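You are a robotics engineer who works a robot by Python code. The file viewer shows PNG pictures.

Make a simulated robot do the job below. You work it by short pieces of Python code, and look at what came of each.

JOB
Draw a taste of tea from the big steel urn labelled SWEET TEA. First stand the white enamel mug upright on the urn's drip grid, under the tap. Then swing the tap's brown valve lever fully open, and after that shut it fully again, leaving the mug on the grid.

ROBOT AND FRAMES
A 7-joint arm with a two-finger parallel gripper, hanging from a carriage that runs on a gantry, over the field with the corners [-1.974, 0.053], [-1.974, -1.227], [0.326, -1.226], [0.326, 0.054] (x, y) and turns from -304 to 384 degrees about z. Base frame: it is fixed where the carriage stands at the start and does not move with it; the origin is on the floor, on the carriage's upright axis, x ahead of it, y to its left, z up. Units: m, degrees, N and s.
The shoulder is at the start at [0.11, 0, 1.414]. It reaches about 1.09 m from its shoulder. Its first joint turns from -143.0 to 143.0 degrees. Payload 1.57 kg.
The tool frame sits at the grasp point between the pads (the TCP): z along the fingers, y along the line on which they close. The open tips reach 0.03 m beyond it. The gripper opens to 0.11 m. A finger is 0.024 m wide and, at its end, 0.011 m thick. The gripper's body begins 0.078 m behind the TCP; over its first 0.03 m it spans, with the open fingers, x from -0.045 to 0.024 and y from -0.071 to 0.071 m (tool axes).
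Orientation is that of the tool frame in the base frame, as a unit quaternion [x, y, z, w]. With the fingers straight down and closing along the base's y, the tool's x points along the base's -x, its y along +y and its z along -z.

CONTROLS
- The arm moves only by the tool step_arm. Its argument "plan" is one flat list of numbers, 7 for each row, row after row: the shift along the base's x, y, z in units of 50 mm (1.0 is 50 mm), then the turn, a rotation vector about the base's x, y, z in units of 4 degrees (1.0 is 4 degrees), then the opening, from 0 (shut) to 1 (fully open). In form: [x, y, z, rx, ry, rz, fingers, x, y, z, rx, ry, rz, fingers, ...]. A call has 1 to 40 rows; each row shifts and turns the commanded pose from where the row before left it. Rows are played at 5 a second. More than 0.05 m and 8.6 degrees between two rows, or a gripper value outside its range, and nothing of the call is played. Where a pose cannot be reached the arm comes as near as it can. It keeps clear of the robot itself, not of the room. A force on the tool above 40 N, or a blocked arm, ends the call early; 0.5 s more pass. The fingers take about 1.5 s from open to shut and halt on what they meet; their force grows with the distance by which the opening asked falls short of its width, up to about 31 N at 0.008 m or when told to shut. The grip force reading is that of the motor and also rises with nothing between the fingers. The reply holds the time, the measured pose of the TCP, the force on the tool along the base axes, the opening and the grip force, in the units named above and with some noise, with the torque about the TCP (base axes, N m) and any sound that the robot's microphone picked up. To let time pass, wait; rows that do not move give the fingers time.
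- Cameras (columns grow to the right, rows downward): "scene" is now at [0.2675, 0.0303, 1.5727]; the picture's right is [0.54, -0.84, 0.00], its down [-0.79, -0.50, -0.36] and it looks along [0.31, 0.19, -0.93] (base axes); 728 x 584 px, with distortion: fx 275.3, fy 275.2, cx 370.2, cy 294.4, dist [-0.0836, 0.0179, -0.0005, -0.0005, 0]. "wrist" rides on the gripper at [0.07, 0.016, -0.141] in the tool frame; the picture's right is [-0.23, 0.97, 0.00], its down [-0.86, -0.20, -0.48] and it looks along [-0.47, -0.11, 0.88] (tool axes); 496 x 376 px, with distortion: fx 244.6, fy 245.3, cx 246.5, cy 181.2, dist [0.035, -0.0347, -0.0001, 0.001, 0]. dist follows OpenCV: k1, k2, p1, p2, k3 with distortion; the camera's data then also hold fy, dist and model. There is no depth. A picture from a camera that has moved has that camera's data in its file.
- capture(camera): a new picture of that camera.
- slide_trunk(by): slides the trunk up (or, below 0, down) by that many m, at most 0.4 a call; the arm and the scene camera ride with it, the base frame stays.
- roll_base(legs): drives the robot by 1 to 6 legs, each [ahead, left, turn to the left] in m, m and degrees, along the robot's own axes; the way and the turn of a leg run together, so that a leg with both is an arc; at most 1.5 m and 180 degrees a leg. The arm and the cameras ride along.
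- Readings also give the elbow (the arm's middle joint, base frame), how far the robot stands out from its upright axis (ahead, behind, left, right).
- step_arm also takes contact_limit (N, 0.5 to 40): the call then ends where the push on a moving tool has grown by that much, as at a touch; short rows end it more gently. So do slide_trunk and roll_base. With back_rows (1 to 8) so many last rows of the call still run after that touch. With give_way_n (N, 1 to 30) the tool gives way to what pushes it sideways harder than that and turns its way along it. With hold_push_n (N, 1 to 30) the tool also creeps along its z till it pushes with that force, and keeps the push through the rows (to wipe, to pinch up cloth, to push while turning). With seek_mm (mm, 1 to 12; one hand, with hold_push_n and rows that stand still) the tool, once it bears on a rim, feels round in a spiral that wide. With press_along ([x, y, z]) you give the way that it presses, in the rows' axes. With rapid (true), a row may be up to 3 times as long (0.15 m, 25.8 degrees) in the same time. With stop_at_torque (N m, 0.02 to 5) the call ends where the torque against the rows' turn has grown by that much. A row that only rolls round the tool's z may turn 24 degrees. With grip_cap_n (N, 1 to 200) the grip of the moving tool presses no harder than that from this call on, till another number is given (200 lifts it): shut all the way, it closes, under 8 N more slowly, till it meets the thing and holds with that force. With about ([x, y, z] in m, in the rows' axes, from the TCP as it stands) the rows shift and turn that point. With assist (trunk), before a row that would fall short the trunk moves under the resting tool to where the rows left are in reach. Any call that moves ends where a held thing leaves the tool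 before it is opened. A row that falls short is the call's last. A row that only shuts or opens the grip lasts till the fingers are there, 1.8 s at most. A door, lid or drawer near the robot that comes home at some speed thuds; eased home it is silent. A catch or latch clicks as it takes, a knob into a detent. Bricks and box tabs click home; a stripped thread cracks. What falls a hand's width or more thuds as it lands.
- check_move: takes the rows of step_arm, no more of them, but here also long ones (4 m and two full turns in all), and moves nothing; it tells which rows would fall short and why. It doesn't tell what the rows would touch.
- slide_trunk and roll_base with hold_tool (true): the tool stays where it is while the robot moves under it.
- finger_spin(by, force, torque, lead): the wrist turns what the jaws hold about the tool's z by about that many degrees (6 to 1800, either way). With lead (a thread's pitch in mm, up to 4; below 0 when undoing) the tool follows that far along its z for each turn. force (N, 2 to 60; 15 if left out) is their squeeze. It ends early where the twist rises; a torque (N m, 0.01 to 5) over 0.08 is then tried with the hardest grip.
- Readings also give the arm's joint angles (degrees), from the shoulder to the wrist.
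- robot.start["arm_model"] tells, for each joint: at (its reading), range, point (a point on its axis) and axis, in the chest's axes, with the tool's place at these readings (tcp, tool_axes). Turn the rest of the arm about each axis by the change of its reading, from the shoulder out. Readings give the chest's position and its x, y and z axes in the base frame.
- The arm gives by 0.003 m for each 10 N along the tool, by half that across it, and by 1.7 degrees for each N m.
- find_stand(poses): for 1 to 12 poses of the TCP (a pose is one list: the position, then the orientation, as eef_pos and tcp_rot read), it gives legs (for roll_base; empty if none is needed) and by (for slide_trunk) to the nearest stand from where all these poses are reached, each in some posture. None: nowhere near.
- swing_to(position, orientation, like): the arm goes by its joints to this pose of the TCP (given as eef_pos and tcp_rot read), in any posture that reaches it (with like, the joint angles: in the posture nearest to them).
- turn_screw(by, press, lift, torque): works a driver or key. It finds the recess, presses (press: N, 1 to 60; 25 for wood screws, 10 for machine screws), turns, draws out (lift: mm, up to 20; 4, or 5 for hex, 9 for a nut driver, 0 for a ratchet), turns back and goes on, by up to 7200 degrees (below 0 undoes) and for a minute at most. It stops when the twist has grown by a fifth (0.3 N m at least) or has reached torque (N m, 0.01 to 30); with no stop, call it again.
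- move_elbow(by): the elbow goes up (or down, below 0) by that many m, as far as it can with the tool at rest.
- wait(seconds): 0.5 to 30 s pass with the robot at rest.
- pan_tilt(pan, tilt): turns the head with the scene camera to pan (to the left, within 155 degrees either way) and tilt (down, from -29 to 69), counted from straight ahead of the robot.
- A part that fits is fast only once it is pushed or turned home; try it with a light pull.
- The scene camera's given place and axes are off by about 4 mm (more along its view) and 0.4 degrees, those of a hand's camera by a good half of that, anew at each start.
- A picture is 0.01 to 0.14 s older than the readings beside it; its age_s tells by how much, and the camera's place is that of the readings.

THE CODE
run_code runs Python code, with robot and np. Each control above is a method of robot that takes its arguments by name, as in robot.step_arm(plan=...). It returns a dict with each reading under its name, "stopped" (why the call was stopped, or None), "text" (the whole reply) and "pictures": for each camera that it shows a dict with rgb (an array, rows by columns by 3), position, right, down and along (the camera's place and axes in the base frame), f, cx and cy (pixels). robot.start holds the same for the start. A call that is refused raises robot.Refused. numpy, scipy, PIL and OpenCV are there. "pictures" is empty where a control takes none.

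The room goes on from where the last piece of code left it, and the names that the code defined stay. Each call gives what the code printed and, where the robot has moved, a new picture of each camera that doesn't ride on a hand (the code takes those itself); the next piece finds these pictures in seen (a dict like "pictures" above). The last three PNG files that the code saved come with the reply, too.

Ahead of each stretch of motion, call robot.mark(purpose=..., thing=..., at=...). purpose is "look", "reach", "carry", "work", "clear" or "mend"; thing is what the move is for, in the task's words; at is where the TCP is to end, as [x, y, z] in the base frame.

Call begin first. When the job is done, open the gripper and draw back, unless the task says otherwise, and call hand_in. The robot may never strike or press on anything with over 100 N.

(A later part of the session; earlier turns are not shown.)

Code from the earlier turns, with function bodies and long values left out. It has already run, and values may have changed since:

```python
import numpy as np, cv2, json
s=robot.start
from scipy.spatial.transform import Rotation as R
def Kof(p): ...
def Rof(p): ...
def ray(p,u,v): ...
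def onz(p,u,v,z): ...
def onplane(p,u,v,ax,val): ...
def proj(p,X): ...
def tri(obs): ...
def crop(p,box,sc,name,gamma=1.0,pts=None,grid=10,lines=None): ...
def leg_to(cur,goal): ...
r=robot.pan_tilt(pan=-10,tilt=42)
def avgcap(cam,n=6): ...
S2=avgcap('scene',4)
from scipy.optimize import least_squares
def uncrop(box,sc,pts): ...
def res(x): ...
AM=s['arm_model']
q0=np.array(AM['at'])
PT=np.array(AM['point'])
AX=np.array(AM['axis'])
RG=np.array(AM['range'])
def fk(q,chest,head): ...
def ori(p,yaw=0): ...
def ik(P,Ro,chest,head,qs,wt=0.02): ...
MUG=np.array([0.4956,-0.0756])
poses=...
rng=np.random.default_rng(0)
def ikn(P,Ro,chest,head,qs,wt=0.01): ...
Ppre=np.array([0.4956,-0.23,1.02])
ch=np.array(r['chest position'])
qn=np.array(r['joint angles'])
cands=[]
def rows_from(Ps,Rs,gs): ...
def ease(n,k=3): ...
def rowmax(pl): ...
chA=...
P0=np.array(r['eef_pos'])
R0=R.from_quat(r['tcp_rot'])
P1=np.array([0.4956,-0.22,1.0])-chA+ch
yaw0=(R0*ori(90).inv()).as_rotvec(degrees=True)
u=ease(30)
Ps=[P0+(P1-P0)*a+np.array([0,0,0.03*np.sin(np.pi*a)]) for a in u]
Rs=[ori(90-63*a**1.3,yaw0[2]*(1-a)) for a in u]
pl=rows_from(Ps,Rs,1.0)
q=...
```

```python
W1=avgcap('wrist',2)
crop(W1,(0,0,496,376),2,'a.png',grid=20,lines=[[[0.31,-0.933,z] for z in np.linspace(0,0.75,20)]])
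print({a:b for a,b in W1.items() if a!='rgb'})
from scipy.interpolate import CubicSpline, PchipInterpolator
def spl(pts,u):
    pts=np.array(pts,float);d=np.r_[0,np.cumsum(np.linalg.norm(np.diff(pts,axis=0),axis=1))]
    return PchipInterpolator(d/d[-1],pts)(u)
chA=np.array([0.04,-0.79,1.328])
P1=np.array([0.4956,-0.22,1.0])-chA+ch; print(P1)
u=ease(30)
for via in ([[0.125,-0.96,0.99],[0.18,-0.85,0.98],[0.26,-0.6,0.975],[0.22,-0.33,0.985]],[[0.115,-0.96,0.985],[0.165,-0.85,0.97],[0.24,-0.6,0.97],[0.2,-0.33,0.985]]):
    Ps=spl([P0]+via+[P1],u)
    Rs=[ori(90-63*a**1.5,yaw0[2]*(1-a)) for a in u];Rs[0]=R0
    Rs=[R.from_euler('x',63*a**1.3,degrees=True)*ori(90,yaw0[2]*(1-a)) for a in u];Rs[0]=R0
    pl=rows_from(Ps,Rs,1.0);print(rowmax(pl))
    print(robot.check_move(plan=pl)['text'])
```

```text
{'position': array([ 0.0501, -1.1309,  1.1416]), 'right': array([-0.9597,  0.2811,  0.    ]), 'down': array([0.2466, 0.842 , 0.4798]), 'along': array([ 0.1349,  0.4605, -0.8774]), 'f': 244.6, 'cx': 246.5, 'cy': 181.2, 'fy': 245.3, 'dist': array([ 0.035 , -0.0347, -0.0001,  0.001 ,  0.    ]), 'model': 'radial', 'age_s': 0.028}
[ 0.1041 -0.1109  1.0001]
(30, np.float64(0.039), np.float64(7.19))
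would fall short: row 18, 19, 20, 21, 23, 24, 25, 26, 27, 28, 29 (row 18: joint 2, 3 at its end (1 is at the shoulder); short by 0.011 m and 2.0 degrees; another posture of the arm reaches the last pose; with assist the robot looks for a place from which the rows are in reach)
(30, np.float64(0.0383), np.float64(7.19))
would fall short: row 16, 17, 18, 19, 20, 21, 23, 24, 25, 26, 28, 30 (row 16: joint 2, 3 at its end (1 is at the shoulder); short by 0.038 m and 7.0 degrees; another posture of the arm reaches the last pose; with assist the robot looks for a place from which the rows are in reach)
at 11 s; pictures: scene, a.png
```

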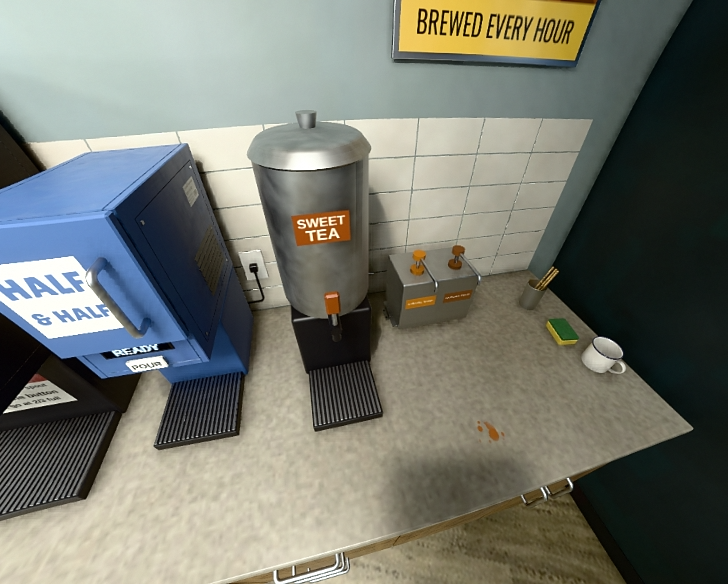

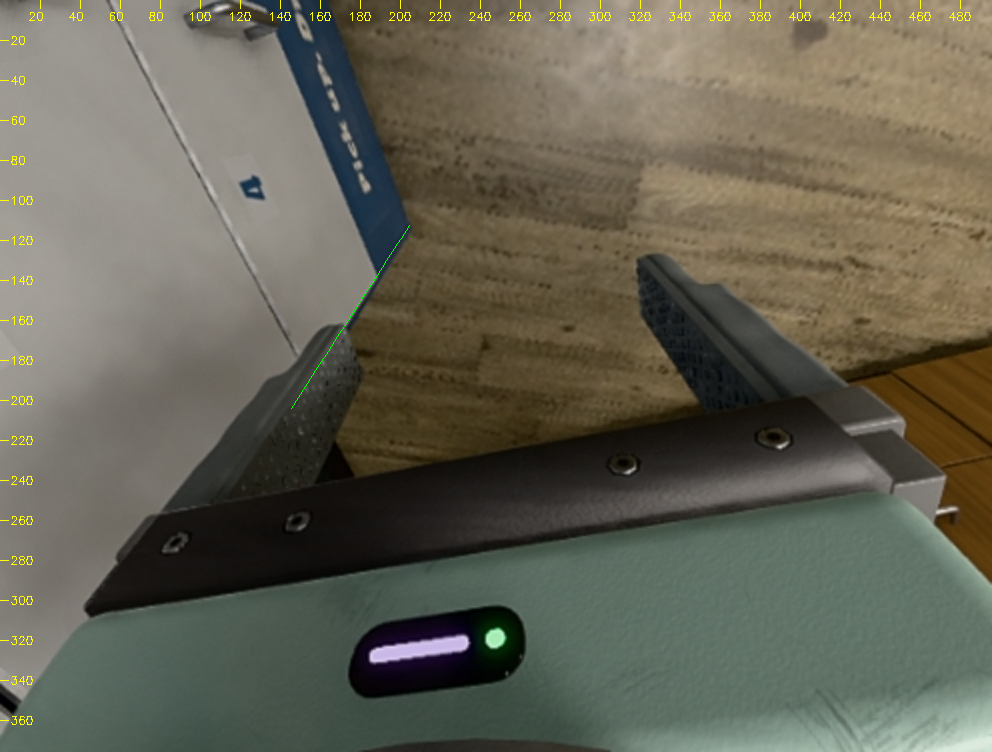

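```python
def ikj(P,Ro,chest,head,qs,j,val):
    qs=np.array(qs,float)
    def e(q):
        p,M,_=fk(q,chest,head)
        return np.r_[(p-P)*10,(R.from_matrix(M)*Ro.inv()).as_rotvec()*3,0.05*(q[j]-val)]
    f=least_squares(e,np.clip(qs,RG[:,0]+.1,RG[:,1]-.1),bounds=(RG[:,0],RG[:,1]))
    return f.x,np.linalg.norm(f.fun[:6])
q=[70,14,-3,25,52,-33,142]
fam={}
for v in (12,15,18,21,24,27):
    q,e=ikj(P1,ori(27),ch,86.9,q,1,v);fam[v]=q;print(q.round(0),round(e,3),fk(q,ch,86.9)[2][3].round(2))
    qg,e=ikn(np.r_[MUG,0.925],ori(27),chA,86.9,q); print('    grasp',qg.round(0),round(e,3),fk(qg,chA,86.9)[2][3].round(2))
uu=np.r_[0,np.cumsum([.3,.6,.9,1,1,1,1,1,1,.9,.6])];uu/=uu[-1]
Pm=np.array([0.25,-0.70,1.0])
Ps=spl([P0,[0.125,-0.96,0.995],[0.18,-0.85,0.99],Pm],uu)
Rs=[R.from_euler('x',18*a**1.3,degrees=True)*ori(90,yaw0[2]-75*a) for a in uu];Rs[0]=R0
pl=rows_from(Ps,Rs,1.0);print(rowmax(pl));print(robot.check_move(plan=pl)['text'])
q=qn
for P,Ro in list(zip(Ps,Rs)):
    q,e=ikn(P,Ro,ch,86.9,q);print(P.round(2),q.round(0),round(e,3),fk(q,ch,86.9)[2][5].round(2))
for a in np.linspace(0,1,9):
    p,M,pts=fk(q+(fam[18]-q)*a,ch,86.9); print('   ',p.round(3),M[:,2].round(2),'wrist',pts[5].round(2),'elbow',pts[3].round(2))
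```

```text
[ 74.  12. -12.  27.  39. -37. 139.] 0.0 [-0.04 -0.42  0.98]
    grasp [ 55.  16.  -4.  16.  44. -24. 127.] 0.0 [ 0.38 -0.46  1.03]
[ 54.  14.  12.  26.  73. -30. 154.] 0.02 [ 0.02 -0.49  1.  ]
    grasp [ 43.  16.   7.  16.  58. -23. 129.] 0.0 [ 0.39 -0.47  1.03]
[ 54.  14.  12.  26.  73. -30. 154.] 0.061 [ 0.03 -0.48  1.01]
    grasp [ 43.  16.   7.  16.  58. -23. 129.] 0.0 [ 0.39 -0.47  1.02]
[ 54.  14.  12.  26.  73. -31. 154.] 0.103 [ 0.03 -0.48  1.01]
    grasp [ 43.  16.   7.  16.  58. -23. 129.] 0.0 [ 0.39 -0.47  1.02]
[ 54.  14.  12.  25.  73. -31. 153.] 0.145 [ 0.03 -0.48  1.01]
    grasp [ 43.  16.   7.  16.  58. -23. 129.] 0.0 [ 0.39 -0.47  1.02]
[ 54.  15.  12.  25.  72. -31. 153.] 0.187 [ 0.03 -0.48  1.02]
    grasp [ 43.  16.   7.  16.  58. -23. 129.] 0.0 [ 0.39 -0.47  1.02]
(11, np.float64(0.0434), np.float64(8.4))
every row is in reach
[ 0.07 -1.06  1.  ] [ 102.   27.   25.    8.    8.  -39. -147.] 0.0 [ 0.07 -1.06  1.23]
[ 0.08 -1.05  1.  ] [  99.   27.   26.    8.    8.  -39. -144.] 0.0 [ 0.08 -1.05  1.23]
[ 0.09 -1.03  1.  ] [  95.   27.   27.    8.    8.  -39. -138.] 0.0 [ 0.09 -1.03  1.23]
[ 0.11 -0.99  1.  ] [  89.   27.   29.    7.    9.  -38. -129.] 0.0 [ 0.11 -1.    1.23]
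[ 0.13 -0.95  0.99] [  84.   28.   30.    6.    9.  -38. -118.] 0.0 [ 0.13 -0.97  1.23]
[ 0.15 -0.92  0.99] [  80.   28.   31.    6.   10.  -38. -107.] 0.0 [ 0.15 -0.94  1.22]
[ 0.17 -0.88  0.99] [ 76.  28.  31.   5.  11. -38. -96.] 0.0 [ 0.17 -0.91  1.22]
[ 0.19 -0.84  0.99] [ 73.  28.  31.   5.  12. -38. -84.] 0.0 [ 0.19 -0.88  1.22]
[ 0.2  -0.8   0.99] [ 71.  29.  30.   4.  13. -38. -72.] 0.0 [ 0.2  -0.85  1.22]
[ 0.22 -0.76  0.99] [ 70.  29.  29.   4.  15. -38. -60.] 0.0 [ 0.22 -0.82  1.22]
[ 0.24 -0.72  1.  ] [ 69.  29.  28.   4.  17. -38. -49.] 0.0 [ 0.24 -0.79  1.22]
[ 0.25 -0.7   1.  ] [ 69.  29.  27.   4.  18. -38. -42.] 0.0 [ 0.25 -0.77  1.22]
    [ 0.25 -0.7   1.  ] [ 0.    0.31 -0.95] wrist [ 0.25 -0.77  1.22] elbow [ 0.06 -0.68  1.28]
    [ 0.31  -0.655  0.996] [ 0.12  0.27 -0.96] wrist [ 0.28 -0.72  1.22] elbow [ 0.08 -0.65  1.25]
    [ 0.354 -0.59   0.994] [ 0.23  0.27 -0.93] wrist [ 0.3  -0.65  1.21] elbow [ 0.09 -0.62  1.21]
    [ 0.378 -0.508  0.993] [ 0.31  0.33 -0.89] wrist [ 0.31 -0.59  1.2 ] elbow [ 0.09 -0.59  1.18]
    [ 0.377 -0.415  0.991] [ 0.35  0.43 -0.83] wrist [ 0.29 -0.52  1.18] elbow [ 0.09 -0.57  1.15]
    [ 0.347 -0.321  0.99 ] [ 0.34  0.56 -0.76] wrist [ 0.27 -0.45  1.17] elbow [ 0.08 -0.54  1.11]
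    [ 0.289 -0.233  0.991] [ 0.27  0.69 -0.67] wrist [ 0.23 -0.39  1.15] elbow [ 0.07 -0.52  1.07]
    [ 0.207 -0.16   0.995] [ 0.15  0.81 -0.57] wrist [ 0.17 -0.35  1.13] elbow [ 0.05 -0.5   1.04]
    [ 0.107 -0.109  1.004] [-0.01  0.89 -0.46] wrist [ 0.11 -0.32  1.11] elbow [ 0.03 -0.48  1.01]
at 11 s; pictures: scene
```

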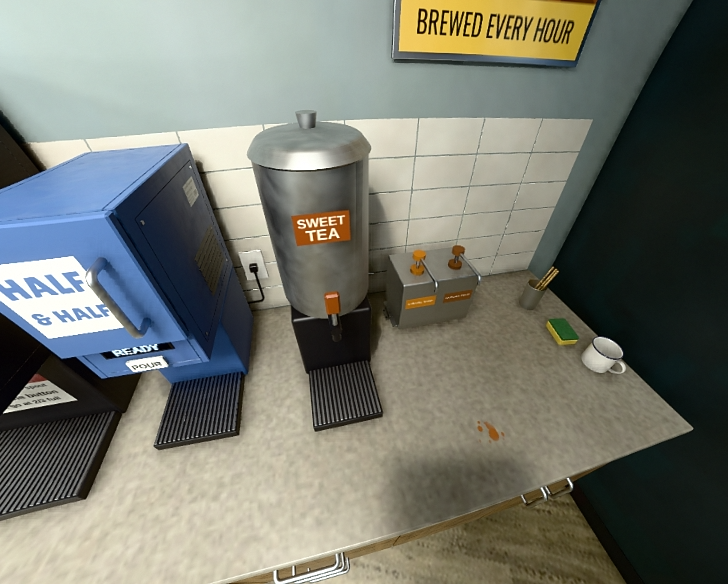

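```python
robot.mark(purpose='reach',thing='white enamel mug',at=[0.4956,-0.0756,0.925])
r=robot.step_arm(plan=pl);print(r['text'])
if not r['stopped']:
    r=robot.swing_to(position=[float(x) for x in P1],orientation=[float(x) for x in ori(27).as_quat()],like=[57,14,9,26,68,-31,152]);print(r['text'])
```

```text
t: 13.3
eef_pos: [0.2489, -0.6993, 1.001]
tcp_rot: [-0.1, 0.983, 0.153, 0.014]
force: [0.1, 0.0, 0.2]
wrist_torque: [0.02, -0.03, -0.02]
width: 0.1101
grip_force: 0.1
joint angles: [61.3, 34.4, 31.2, -0.5, 2.8, -34.9, -46.3]
elbow: [0.0669, -0.6669, 1.3009]
joints allow a turn about the tool's z of: [210.0, -130.0]
trunk travel left (down, up): [-0.267, 0.328]
robot x, y, heading: [-0.3503, -0.6825, 87.1]
stands out: [0.336, 0.14, 0.103, 0.671]
chest position: [-0.3516, -0.6811, 1.3281]
chest axes: [[0.0548, 0.9985, -0.0001], [-0.9985, 0.0548, 0.0001], [0.0001, 0.0001, 1.0]]
head pan, tilt: [-9.9, 42.1]
t: 18.1
eef_pos: [0.1179, -0.1126, 1.0]
tcp_rot: [0.584, 0.625, 0.353, -0.379]
force: [0.2, -0.4, 0.0]
wrist_torque: [0.02, 0.03, -0.01]
width: 0.1101
grip_force: 0.1
joint angles: [26.8, 37.8, 36.7, -16.9, 46.5, -19.2, 42.0]
elbow: [0.0265, -0.4264, 1.3003]
trunk travel left (down, up): [-0.331, 0.264]
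robot x, y, heading: [-0.3503, -0.6825, 87.1]
stands out: [0.633, 0.14, 0.102, 0.528]
chest position: [-0.3517, -0.6806, 1.3935]
chest axes: [[0.0548, 0.9985, 0.0], [-0.9985, 0.0548, 0.0], [0.0, 0.0, 1.0]]
head pan, tilt: [-9.9, 42.1]
at 18 s; pictures: scene
```

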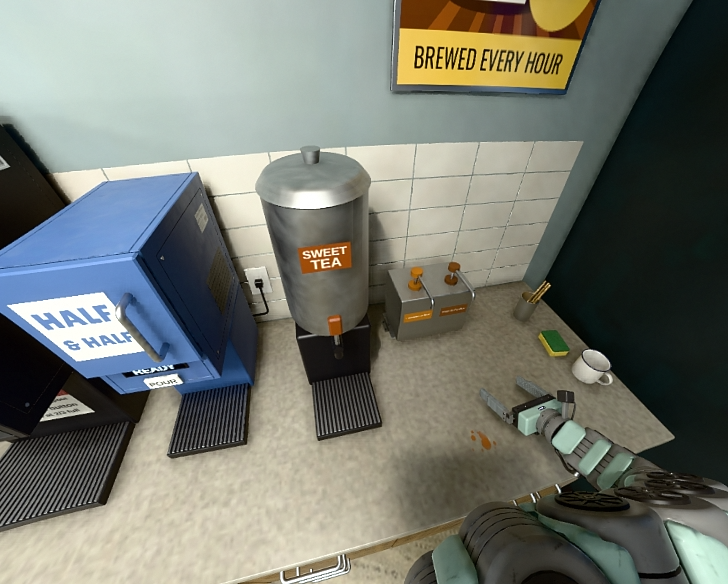

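```python
S3=avgcap('scene',4);W2=avgcap('wrist',3)
crop(W2,(0,0,496,376),2,'a.png',grid=20)
def cur(): return np.array(r['eef_pos']),R.from_quat(r['tcp_rot'])
def line(P0,R0,P1,R1,n,k=2):
    u=ease(n,k);rv=(R1*R0.inv()).as_rotvec()
    return [P0+(np.array(P1)-P0)*a for a in u],[R.from_rotvec(rv*a)*R0 for a in u]
Pc,Rc=cur();print((Rc*ori(27).inv()).as_rotvec(degrees=True))
for d,p in (([0,0.145,-0.075],27),([0,0.18,-0.075],27),([0,0.22,-0.06],27),([0,0.22,0.19],45),([0,0.18,0.13],-20),([0,0.25,0.13],-20),([0,0.25,0.13],0)):
    Ps,Rs=line(Pc,Rc,Pc+d,ori(p),10)
    print(d,p,robot.check_move(plan=rows_from(Ps,Rs,1.0))['text'])
```

```text
[-0.6134  0.0605  3.9343]
[0, 0.145, -0.075] 27 every row is in reach
[0, 0.18, -0.075] 27 every row is in reach
[0, 0.22, -0.06] 27 every row is in reach
[0, 0.22, 0.19] 45 would fall short: row 1, 2, 3, 4, 5, 6, 7, 8, 9, 10 (row 1: joint 2, 3, 4 at its end (1 is at the shoulder); short by 0.012 m and 1.0 degrees; another posture of the arm reaches the last pose; with assist the robot looks for a place from which the rows are in reach)
[0, 0.18, 0.13] -20 every row is in reach
[0, 0.25, 0.13] -20 would fall short: row 9, 10 (row 9: the arm can't take that pose from this posture; short by 0.012 m and 2.0 degrees; the last pose is in reach with the trunk moved by -0.05 m; with assist the robot looks for a place from which the rows are in reach)
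[0, 0.25, 0.13] 0 every row is in reach
at 18 s; pictures: scene, a.png
```

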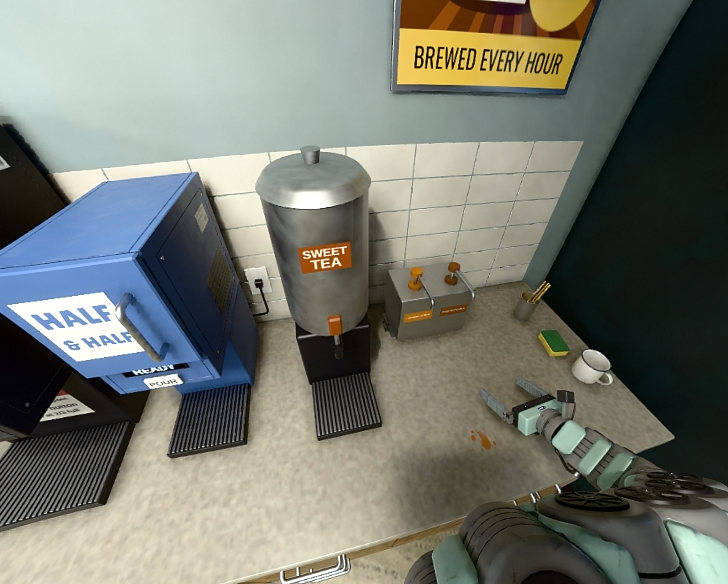

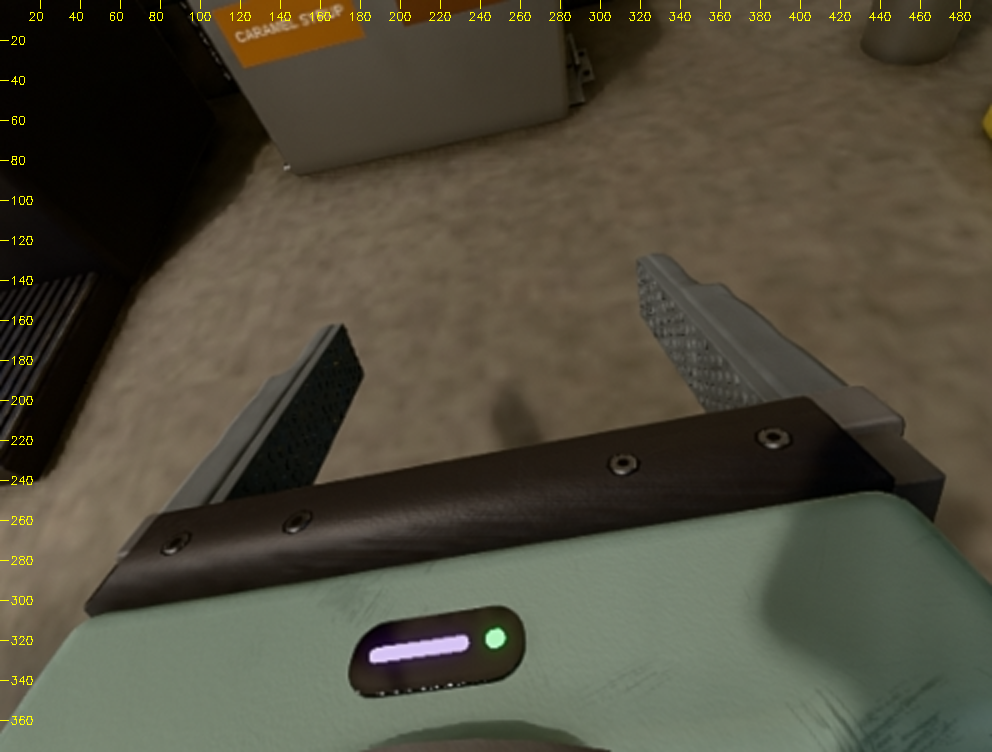

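```python
b=r['robot x, y, heading'];d=np.array([0.4956,-0.24])-Pc[:2]
r=robot.roll_base(legs=[leg_to(b,(b[0]+d[0],b[1]+d[1],b[2]))]);print(r['text'])
S4=avgcap('scene',6);W3=avgcap('wrist',3)
def circ(c,rad,z,n=48): 
    t=np.linspace(0,2*np.pi,n+1);return np.c_[c[0]+rad*np.cos(t),c[1]+rad*np.sin(t),np.full(n+1,z)]
crop(W3,(100,0,400,280),3,'a.png',grid=20,pts=circ(MUG,0.0438,0.9566))
c=proj(S4,[-0.307,0.04,1.03])[0].astype(int);print(c)
crop(S4,(c[0]-55,c[1]-65,c[0]+65,c[1]+85),7,'b.png',gamma=0.6)
```

```text
t: 20.7
eef_pos: [0.4884, -0.2368, 1.001]
tcp_rot: [0.582, 0.626, 0.352, -0.38]
force: [-0.3, 0.1, -0.2]
wrist_torque: [0.05, 0.02, 0.0]
width: 0.1101
grip_force: 0.0
joint angles: [26.8, 37.8, 36.7, -16.9, 46.5, -19.2, 42.0]
elbow: [0.4024, -0.5507, 1.299]
trunk travel left (down, up): [-0.331, 0.264]
robot x, y, heading: [0.0229, -0.8103, 87.2]
stands out: [0.633, 0.14, 0.102, 0.528]
chest position: [0.0215, -0.8094, 1.3929]
chest axes: [[0.0487, 0.9988, 0.0], [-0.9988, 0.0487, 0.0001], [0.0001, 0.0, 1.0]]
head pan, tilt: [-9.9, 42.1]
[207 353]
at 21 s; pictures: scene, a.png, b.png
```

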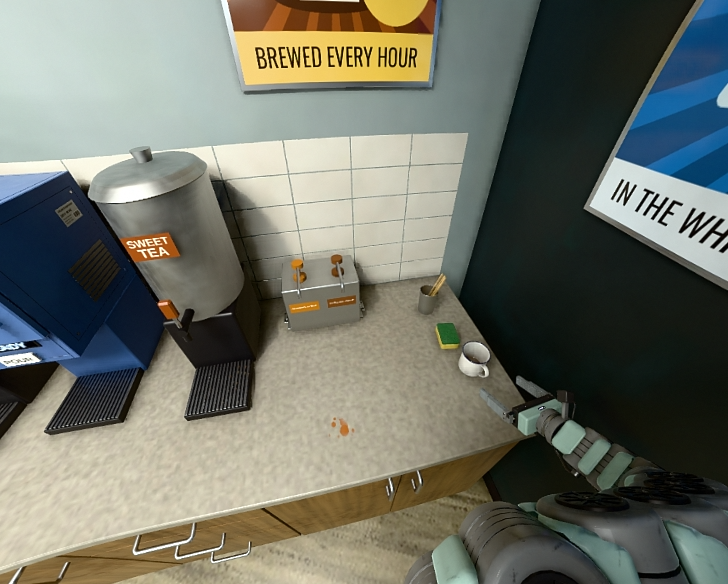

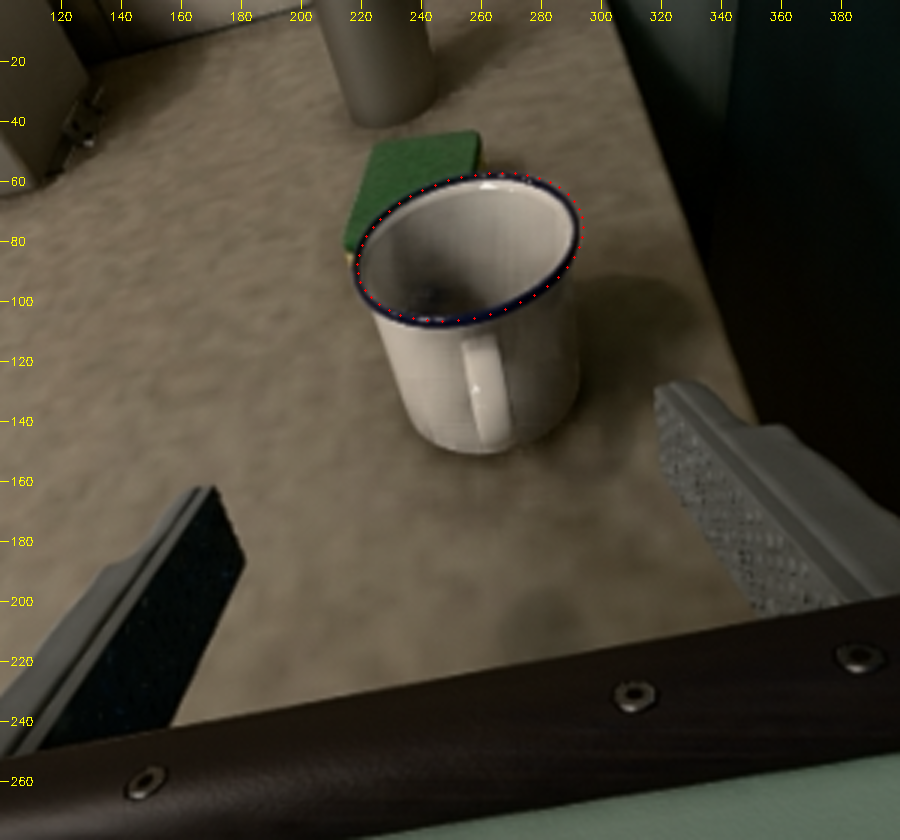

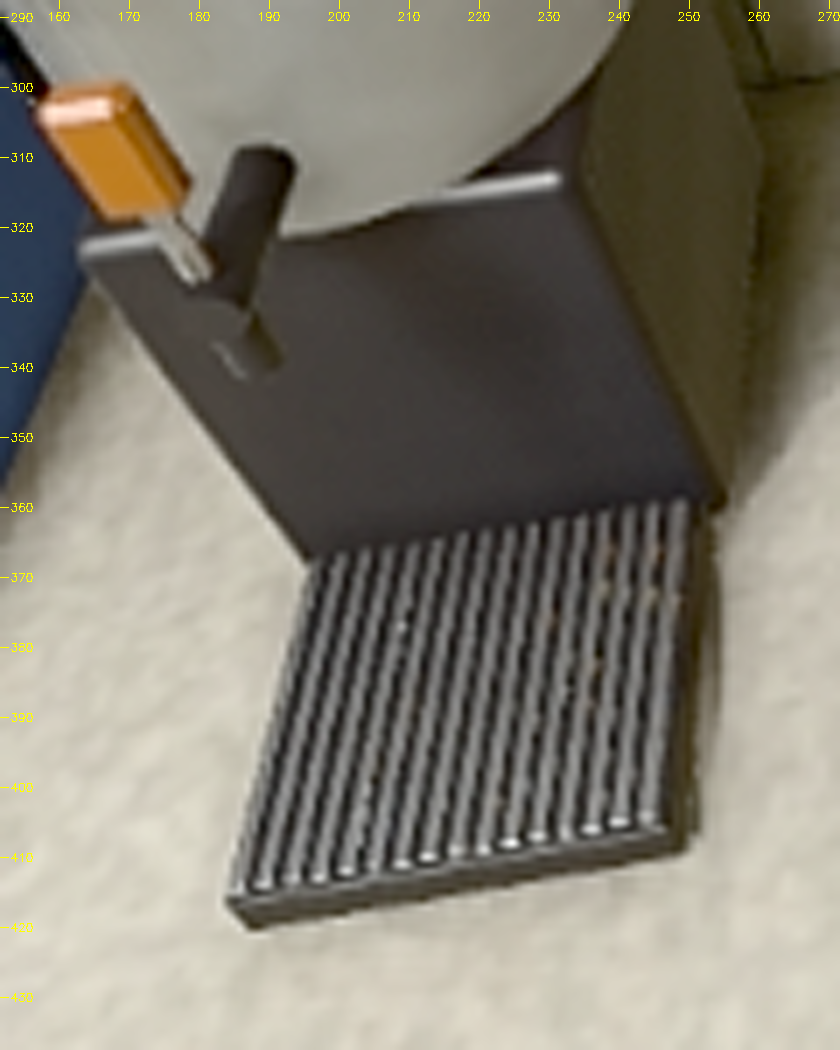

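```python
def crop2(p,box,sc,name,lo,hi,**k):
    q=dict(p);q['rgb']=(np.clip((p['rgb'].astype(float)-lo)/(hi-lo),0,1)*255).astype(np.uint8);crop(q,box,sc,name,**k)
B4=(152,288);B2=(280,270)
for nm,a,b in (('paddle top front mid',(362,183),(80,108)),('paddle bottom front mid',(373,309),(136,218)),('stem foot',(385,378),(199,271)),('nozzle end centre',(397,478),(256,362)),('grid FL',(238,1100),(227,902)),('grid FR',(718,995),(673,828)),('grid FL bot',(246,1131),(250,931)),('stand top L',(95,355),(82,249)),('stand top R',(625,270),(560,178))):
    print(nm,tri([(S2,*uncrop(B2,7,[a])[0]),(S4,*uncrop(B4,7,[b])[0])]))
crop2(S2,(310,285,360,350),14,'a.png',0,90,gamma=0.8)
crop2(S4,(150,290,210,352),14,'b.png',0,90,gamma=0.8)
```

```text
paddle top front mid (array([-0.3061,  0.0054,  1.2633]), [array([-0. , -0.5]), array([0. , 0.4])])
paddle bottom front mid (array([-0.3078,  0.0006,  1.2191]), [array([0., 0.]), array([ 0., -0.])])
stem foot (array([-0.3066,  0.0095,  1.1815]), [array([-0. , -0.4]), array([-0. ,  0.3])])
nozzle end centre (array([-0.3072,  0.0086,  1.1346]), [array([0. , 0.1]), array([ 0. , -0.1])])
grid FL (array([-0.3957, -0.0788,  0.9147]), [array([-0. ,  0.1]), array([ 0. , -0.1])])
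grid FR (array([-0.2187, -0.0753,  0.9062]), [array([0. , 0.2]), array([ 0. , -0.2])])
grid FL bot (array([-0.3963, -0.0809,  0.8919]), [array([-0. ,  0.1]), array([ 0. , -0.1])])
stand top L (array([-0.3999,  0.0929,  1.1247]), [array([-0. , -0.1]), array([0., 0.])])
stand top R (array([-0.2145,  0.0957,  1.1215]), [array([ 0. , -0.2]), array([0. , 0.1])])
at 21 s; pictures: a.png, b.png
```

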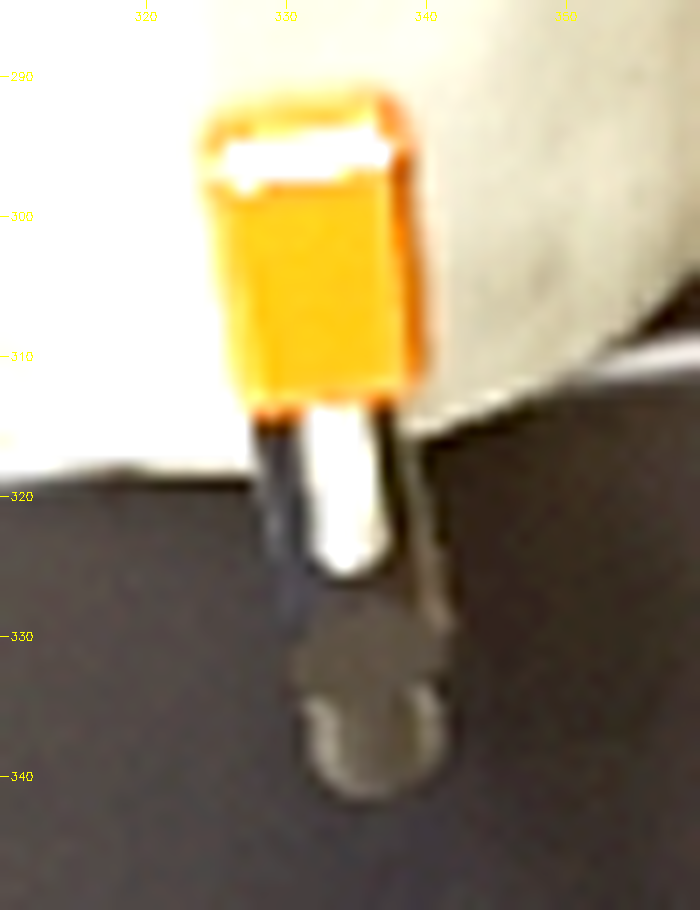

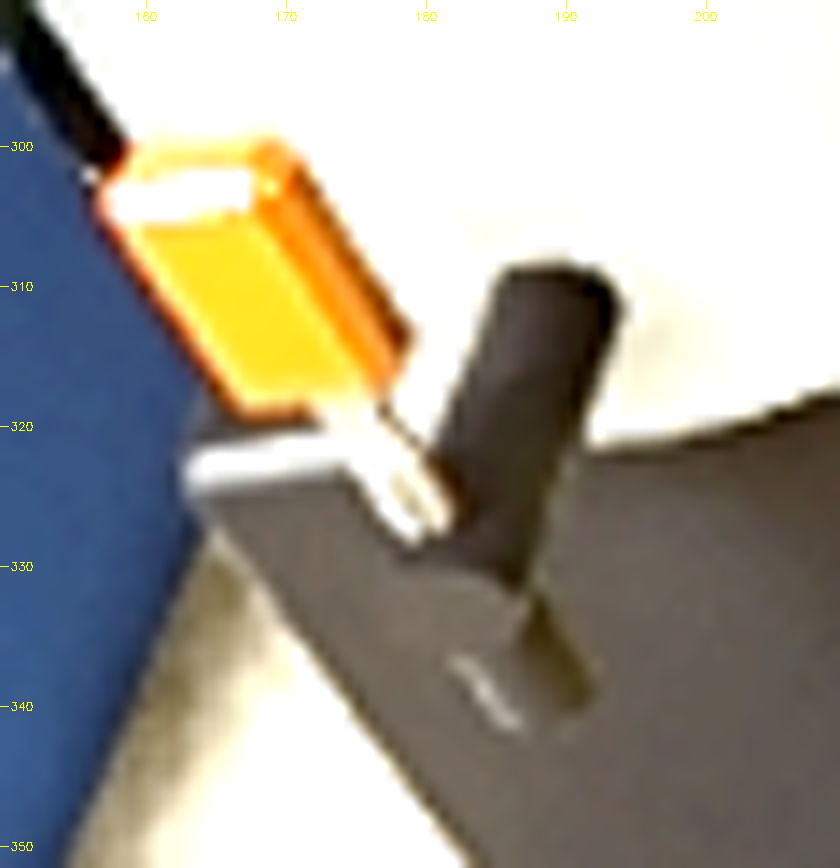

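```python
Pc,Rc=cur();RG_=ori(27,2)
G=np.array([0.4948,-0.0756,0.924])
Ps,Rs=line(Pc,Rc,G-0.085*RG_.as_matrix()[:,2],RG_,5,1)
r=robot.step_arm(plan=rows_from(Ps,Rs,1.0));print(r['text']);print(Ps[-1],(cur()[1]*RG_.inv()).as_rotvec(degrees=True))
W4=avgcap('wrist',2)
crop(W4,(100,0,400,280),3,'a.png',grid=20,pts=circ(G,0.0438,0.9566))
```

```text
t: 22.2
eef_pos: [0.4989, -0.1505, 0.962]
tcp_rot: [0.592, 0.616, 0.361, -0.374]
force: [0.1, 0.1, -0.4]
wrist_torque: [-0.02, -0.02, -0.05]
width: 0.1101
grip_force: 0.1
joint angles: [17.8, 31.0, 29.1, -11.5, 73.4, -21.2, 51.5]
elbow: [0.3717, -0.4588, 1.2397]
joints allow a turn about the tool's z of: [130.0, -280.0]
trunk travel left (down, up): [-0.331, 0.264]
robot x, y, heading: [0.0234, -0.8104, 87.2]
stands out: [0.717, 0.14, 0.1, 0.527]
chest position: [0.0221, -0.8093, 1.3909]
chest axes: [[0.0487, 0.9988, 0.0], [-0.9988, 0.0487, 0.0], [0.0, 0.0, 1.0]]
head pan, tilt: [-9.9, 42.1]
[ 0.4974 -0.1513  0.9626] [-0.3615 -0.1243  0.2085]
at 22 s; pictures: scene, a.png
```

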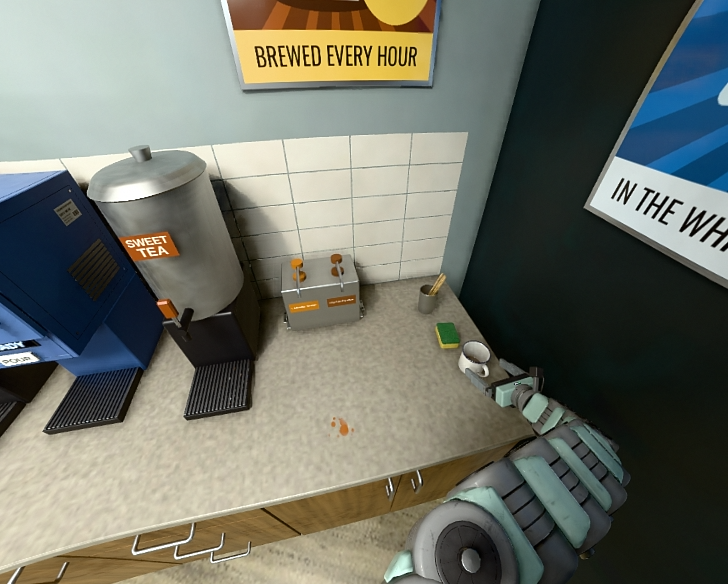

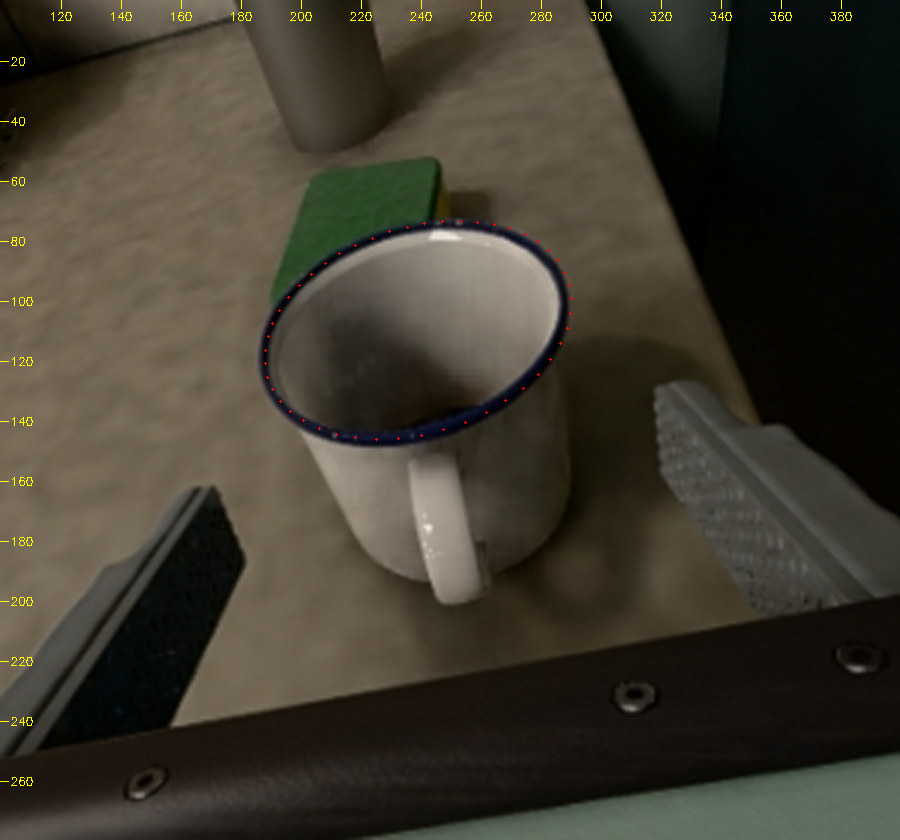

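```python
MUG=np.array([0.494,-0.0765])
G=np.r_[MUG,0.923]-0.007*RG_.as_matrix()[:,2]
Pc,Rc=cur()
Ps,Rs=line(Pc,Rc,G,RG_,5,2)
r=robot.step_arm(plan=rows_from(Ps,Rs,1.0)+[0,0,0,0,0,0,0.0],grip_cap_n=25);print(r['text']);print(G,(cur()[1]*RG_.inv()).as_rotvec(degrees=True))
W5=avgcap('wrist',2);Pg,Rg=cur()
crop(W5,(100,0,400,280),3,'a.png',grid=20,pts=circ(MUG,0.0438,0.9566))
```

```text
t: 25.1
eef_pos: [0.4951, -0.0831, 0.9246]
tcp_rot: [0.593, 0.612, 0.363, -0.377]
force: [0.0, 0.7, 0.0]
wrist_torque: [0.0, -0.01, 0.0]
width: 0.0799
grip_force: 24.4
joint angles: [25.2, 26.4, 17.2, -7.1, 86.4, -19.2, 61.5]
elbow: [0.3582, -0.4184, 1.1831]
joints allow a turn about the tool's z of: [120.0, -270.0]
trunk travel left (down, up): [-0.321, 0.274]
robot x, y, heading: [0.0234, -0.8104, 87.2]
stands out: [0.784, 0.14, 0.101, 0.517]
chest position: [0.0221, -0.8093, 1.3909]
chest axes: [[0.0487, 0.9988, 0.0], [-0.9988, 0.0487, 0.0], [0.0, 0.0, 1.0]]
head pan, tilt: [-9.9, 42.1]
[ 0.4942 -0.0827  0.9262] [ 0.106   0.1647 -0.0946]
at 25 s; pictures: scene, a.png
```

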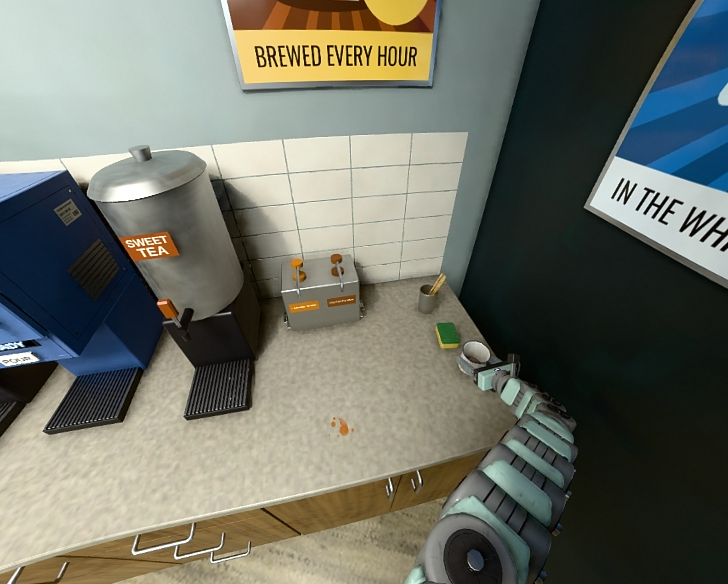

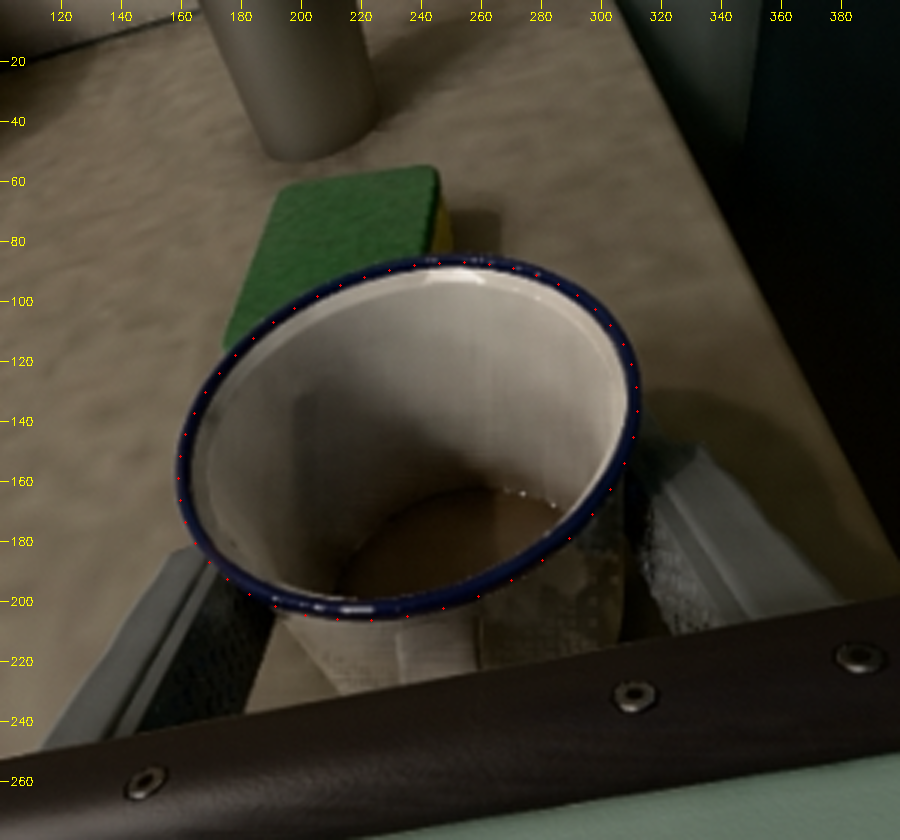

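```python
Pc,Rc=cur()
HING=np.array([-0.307,0.014,1.17])
def lev(th,rad=0.062): return HING+rad*np.array([0,-np.sin(np.radians(th)),np.cos(np.radians(th))])
def seq(way):
    Ps=[Pc];Rs=[Rc];idx=[]
    for P,Ro,n in way:
        a,b_=line(Ps[-1],Rs[-1],np.array(P),Ro,n,0);Ps+=a[1:];Rs+=b_[1:];idx.append(len(Ps)-1)
    return rows_from(Ps,Rs,0.0),idx
for sh in ([0,0],[-0.8,0.09],[-0.8,0.05],[-0.7,0.0],[-0.7,0.04],[-0.6,-0.02]):
  for dz in (0,0.1,0.2):
    o=-np.r_[sh,0];o2=o-[0,0,dz]
    way=[(Pc+[0,-0.03,0.055],RG_,2)]
    if sh==[0,0]: way+=[([0.1,0.02,0.98],RG_,6),([-0.307,0.01,0.98],RG_,6)]
    way+=[(o+[-0.307,0.01,0.945],RG_,3),(o+[-0.307,-0.09,1.0],RG_,3),(o2+[-0.307,-0.06,1.27],ori(40),5),(o2+lev(0),ori(40),2),(o2+lev(35),ori(5),4),(o2+lev(70),ori(-30),4)]
    pl,idx=seq(way)
    print(sh,dz,idx,robot.check_move(plan=pl)['text'][:170])
```

```text
[0, 0] 0 [2, 8, 14, 17, 20, 25, 27, 31, 35] would fall short: row 12, 13, 14, 15, 16, 17, 18, 19, 20, 21, 22, 23, 24, 25, 26, 27, 28, 29, 30, 31, 32, 33, 34, 35 (row 12: joint 3, 7 at its end (1 is at the shoulder)
[0, 0] 0.1 [2, 8, 14, 17, 20, 25, 27, 31, 35] would fall short: row 12, 13, 14, 15, 16, 17, 18, 19, 20, 21, 22, 23, 24, 25, 26, 27, 28, 29, 30, 31, 32, 33, 34, 35 (row 12: joint 3, 7 at its end (1 is at the shoulder)
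[0, 0] 0.2 [2, 8, 14, 17, 20, 25, 27, 31, 35] would fall short: row 12, 13, 14, 15, 16, 17, 18, 19, 20, 21, 22, 23, 24, 25, 26, 27, 28, 29, 30, 31, 32, 33, 34, 35 (row 12: joint 3, 7 at its end (1 is at the shoulder)
[-0.8, 0.09] 0 [2, 5, 8, 13, 15, 19, 23] every row is in reach
[-0.8, 0.09] 0.1 [2, 5, 8, 13, 15, 19, 23] every row is in reach
[-0.8, 0.09] 0.2 [2, 5, 8, 13, 15, 19, 23] would fall short: row 22, 23 (row 22: the arm can't take that pose from this posture; short by 0.006 m and 5.0 degrees; the last pose is in reach with the trunk moved by 
[-0.8, 0.05] 0 [2, 5, 8, 13, 15, 19, 23] every row is in reach
[-0.8, 0.05] 0.1 [2, 5, 8, 13, 15, 19, 23] would fall short: row 23 (row 23: the arm can't take that pose from this posture; short by 0.004 m and 3.0 degrees; the last pose is in reach with the trunk moved by -0.0
[-0.8, 0.05] 0.2 [2, 5, 8, 13, 15, 19, 23] would fall short: row 22, 23 (row 22: the arm can't take that pose from this posture; short by 0.012 m and 10.0 degrees; the last pose is in reach with the trunk moved by
[-0.7, 0.0] 0 [2, 5, 8, 13, 15, 19, 23] every row is in reach
[-0.7, 0.0] 0.1 [2, 5, 8, 13, 15, 19, 23] every row is in reach
[-0.7, 0.0] 0.2 [2, 5, 8, 13, 15, 19, 23] would fall short: row 23 (row 23: the arm can't take that pose from this posture; short by 0.012 m and 10.0 degrees; the last pose is in reach with the trunk moved by -0.
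[-0.7, 0.04] 0 [2, 5, 8, 13, 15, 19, 23] every row is in reach
[-0.7, 0.04] 0.1 [2, 5, 8, 13, 15, 19, 23] every row is in reach
[-0.7, 0.04] 0.2 [2, 5, 8, 13, 15, 19, 23] would fall short: row 23 (row 23: the arm can't take that pose from this posture; short by 0.006 m and 4.0 degrees; the last pose is in reach with the trunk moved by -0.0
[-0.6, -0.02] 0 [2, 5, 8, 13, 15, 19, 23] every row is in reach
[-0.6, -0.02] 0.1 [2, 5, 8, 13, 15, 19, 23] every row is in reach
[-0.6, -0.02] 0.2 [2, 5, 8, 13, 15, 19, 23] would fall short: row 23 (row 23: the arm can't take that pose from this posture; short by 0.003 m and 2.0 degrees; the last pose is in reach with the trunk moved by -0.0
at 25 s; pictures: scene
```

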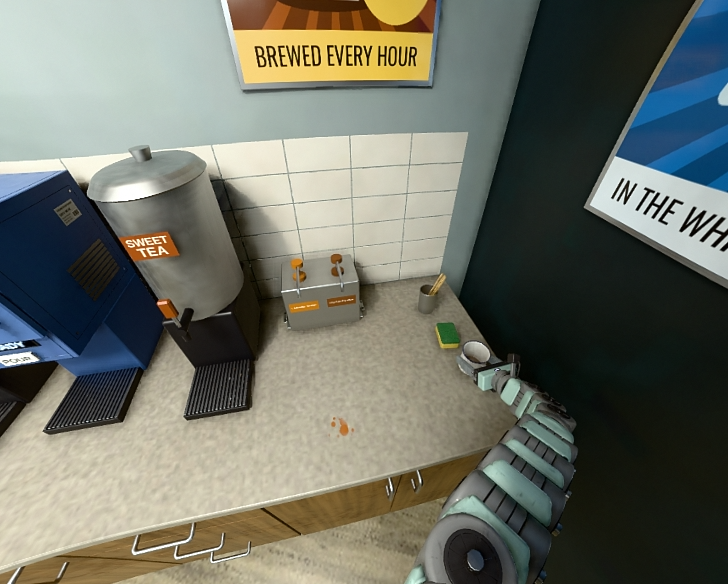

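```python
robot.mark(purpose='carry',thing='white enamel mug',at=[-0.307,0.008,0.945])
u=ease(6,2)
Ps=spl([Pc,Pc+[-0.004,-0.003,0.025],Pc+[-0.06,-0.04,0.058]],u)
_,Rs=line(Pc,Rc,Pc,RG_,6,2)
r=robot.step_arm(plan=rows_from(Ps,Rs,0.0));print(r['text'])
W6=avgcap('wrist',2)
def held(X):
    P,Ro=cur();return (Ro*Rg.inv()).apply(np.array(X)-Pg)+P
crop(W6,(100,0,400,280),3,'a.png',grid=20,pts=held(circ(MUG,0.0438,0.9566)))
```

```text
t: 26.8
eef_pos: [0.4348, -0.1225, 0.9842]
tcp_rot: [0.594, 0.611, 0.364, -0.376]
force: [0.4, -0.6, -0.5]
wrist_torque: [-0.02, -0.01, -0.02]
width: 0.0799
grip_force: 24.6
joint angles: [9.9, 35.9, 36.1, -15.7, 66.2, -17.3, 41.5]
elbow: [0.346, -0.4514, 1.2795]
joints allow a turn about the tool's z of: [130.0, -210.0]
trunk travel left (down, up): [-0.329, 0.266]
robot x, y, heading: [0.0234, -0.8104, 87.2]
stands out: [0.741, 0.14, 0.1, 0.46]
chest position: [0.0221, -0.8094, 1.391]
chest axes: [[0.0486, 0.9988, -0.0001], [-0.9988, 0.0486, 0.0], [0.0, 0.0001, 1.0]]
head pan, tilt: [-9.9, 42.1]
at 27 s; pictures: scene, a.png
```

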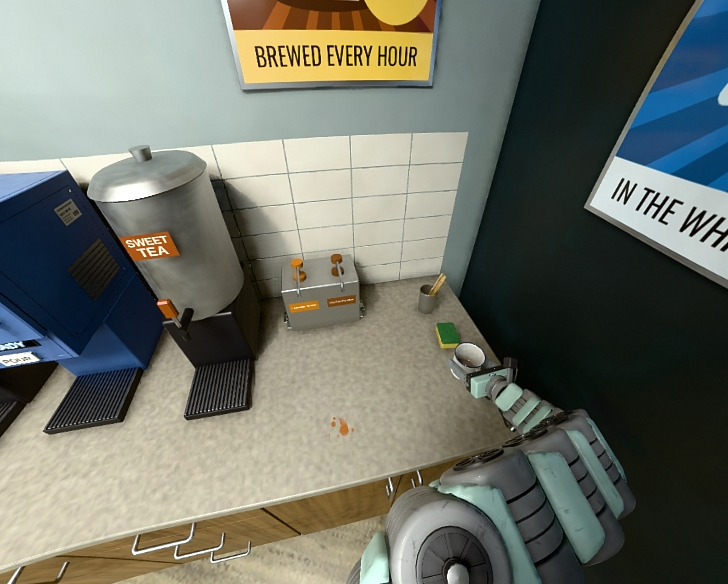

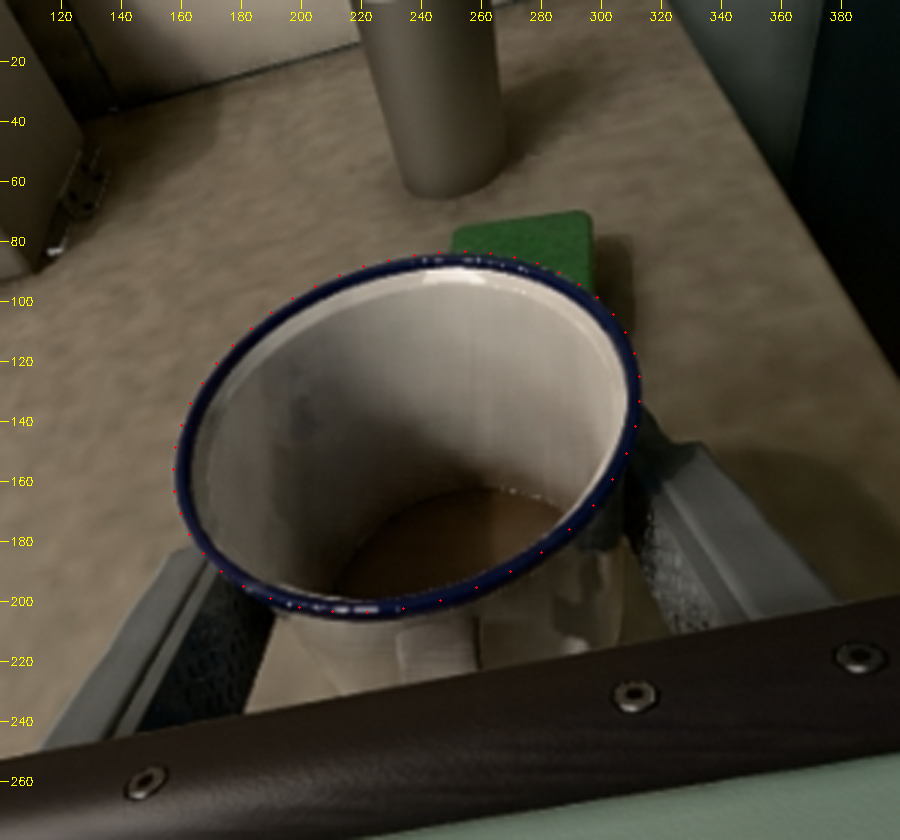

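```python
b=r['robot x, y, heading']
r=robot.roll_base(legs=[leg_to(b,(b[0]-0.742,b[1]+0.045,b[2]))]);print(r['text'])
S5=avgcap('scene',6);W7=avgcap('wrist',3)
gridL=[np.linspace(a,b_,20) for a,b_ in (([-0.398,-0.073,0.89],[-0.398,0.106,0.89]),([-0.398,0.106,0.89],[-0.217,0.106,0.89]),([-0.217,0.106,0.89],[-0.217,-0.073,0.89]),([-0.217,-0.073,0.89],[-0.398,-0.073,0.89]))]
crop(W7,(50,0,450,280),3,'a.png',grid=20,lines=gridL,gamma=0.7)
c=proj(S5,[-0.307,0.02,1.06])[0].astype(int);print(c);B5=(c[0]-60,c[1]-65)
crop(S5,(c[0]-60,c[1]-65,c[0]+70,c[1]+85),7,'b.png',gamma=0.6)
```

```text
t: 31.0
eef_pos: [-0.3018, -0.0792, 0.984]
tcp_rot: [0.599, 0.607, 0.366, -0.373]
force: [-0.6, 0.1, -1.3]
wrist_torque: [0.0, -0.02, 0.0]
width: 0.0799
grip_force: 24.5
joint angles: [9.9, 35.9, 36.0, -15.7, 66.1, -17.3, 41.6]
elbow: [-0.3981, -0.403, 1.2803]
trunk travel left (down, up): [-0.329, 0.266]
robot x, y, heading: [-0.7274, -0.7543, 86.1]
stands out: [0.74, 0.14, 0.1, 0.46]
chest position: [-0.7248, -0.756, 1.3925]
chest axes: [[0.0651, 0.9979, -0.0001], [-0.9979, 0.0651, 0.0001], [0.0001, 0.0001, 1.0]]
head pan, tilt: [-9.9, 42.1]
[457 321]
at 31 s; pictures: scene, a.png, b.png
```

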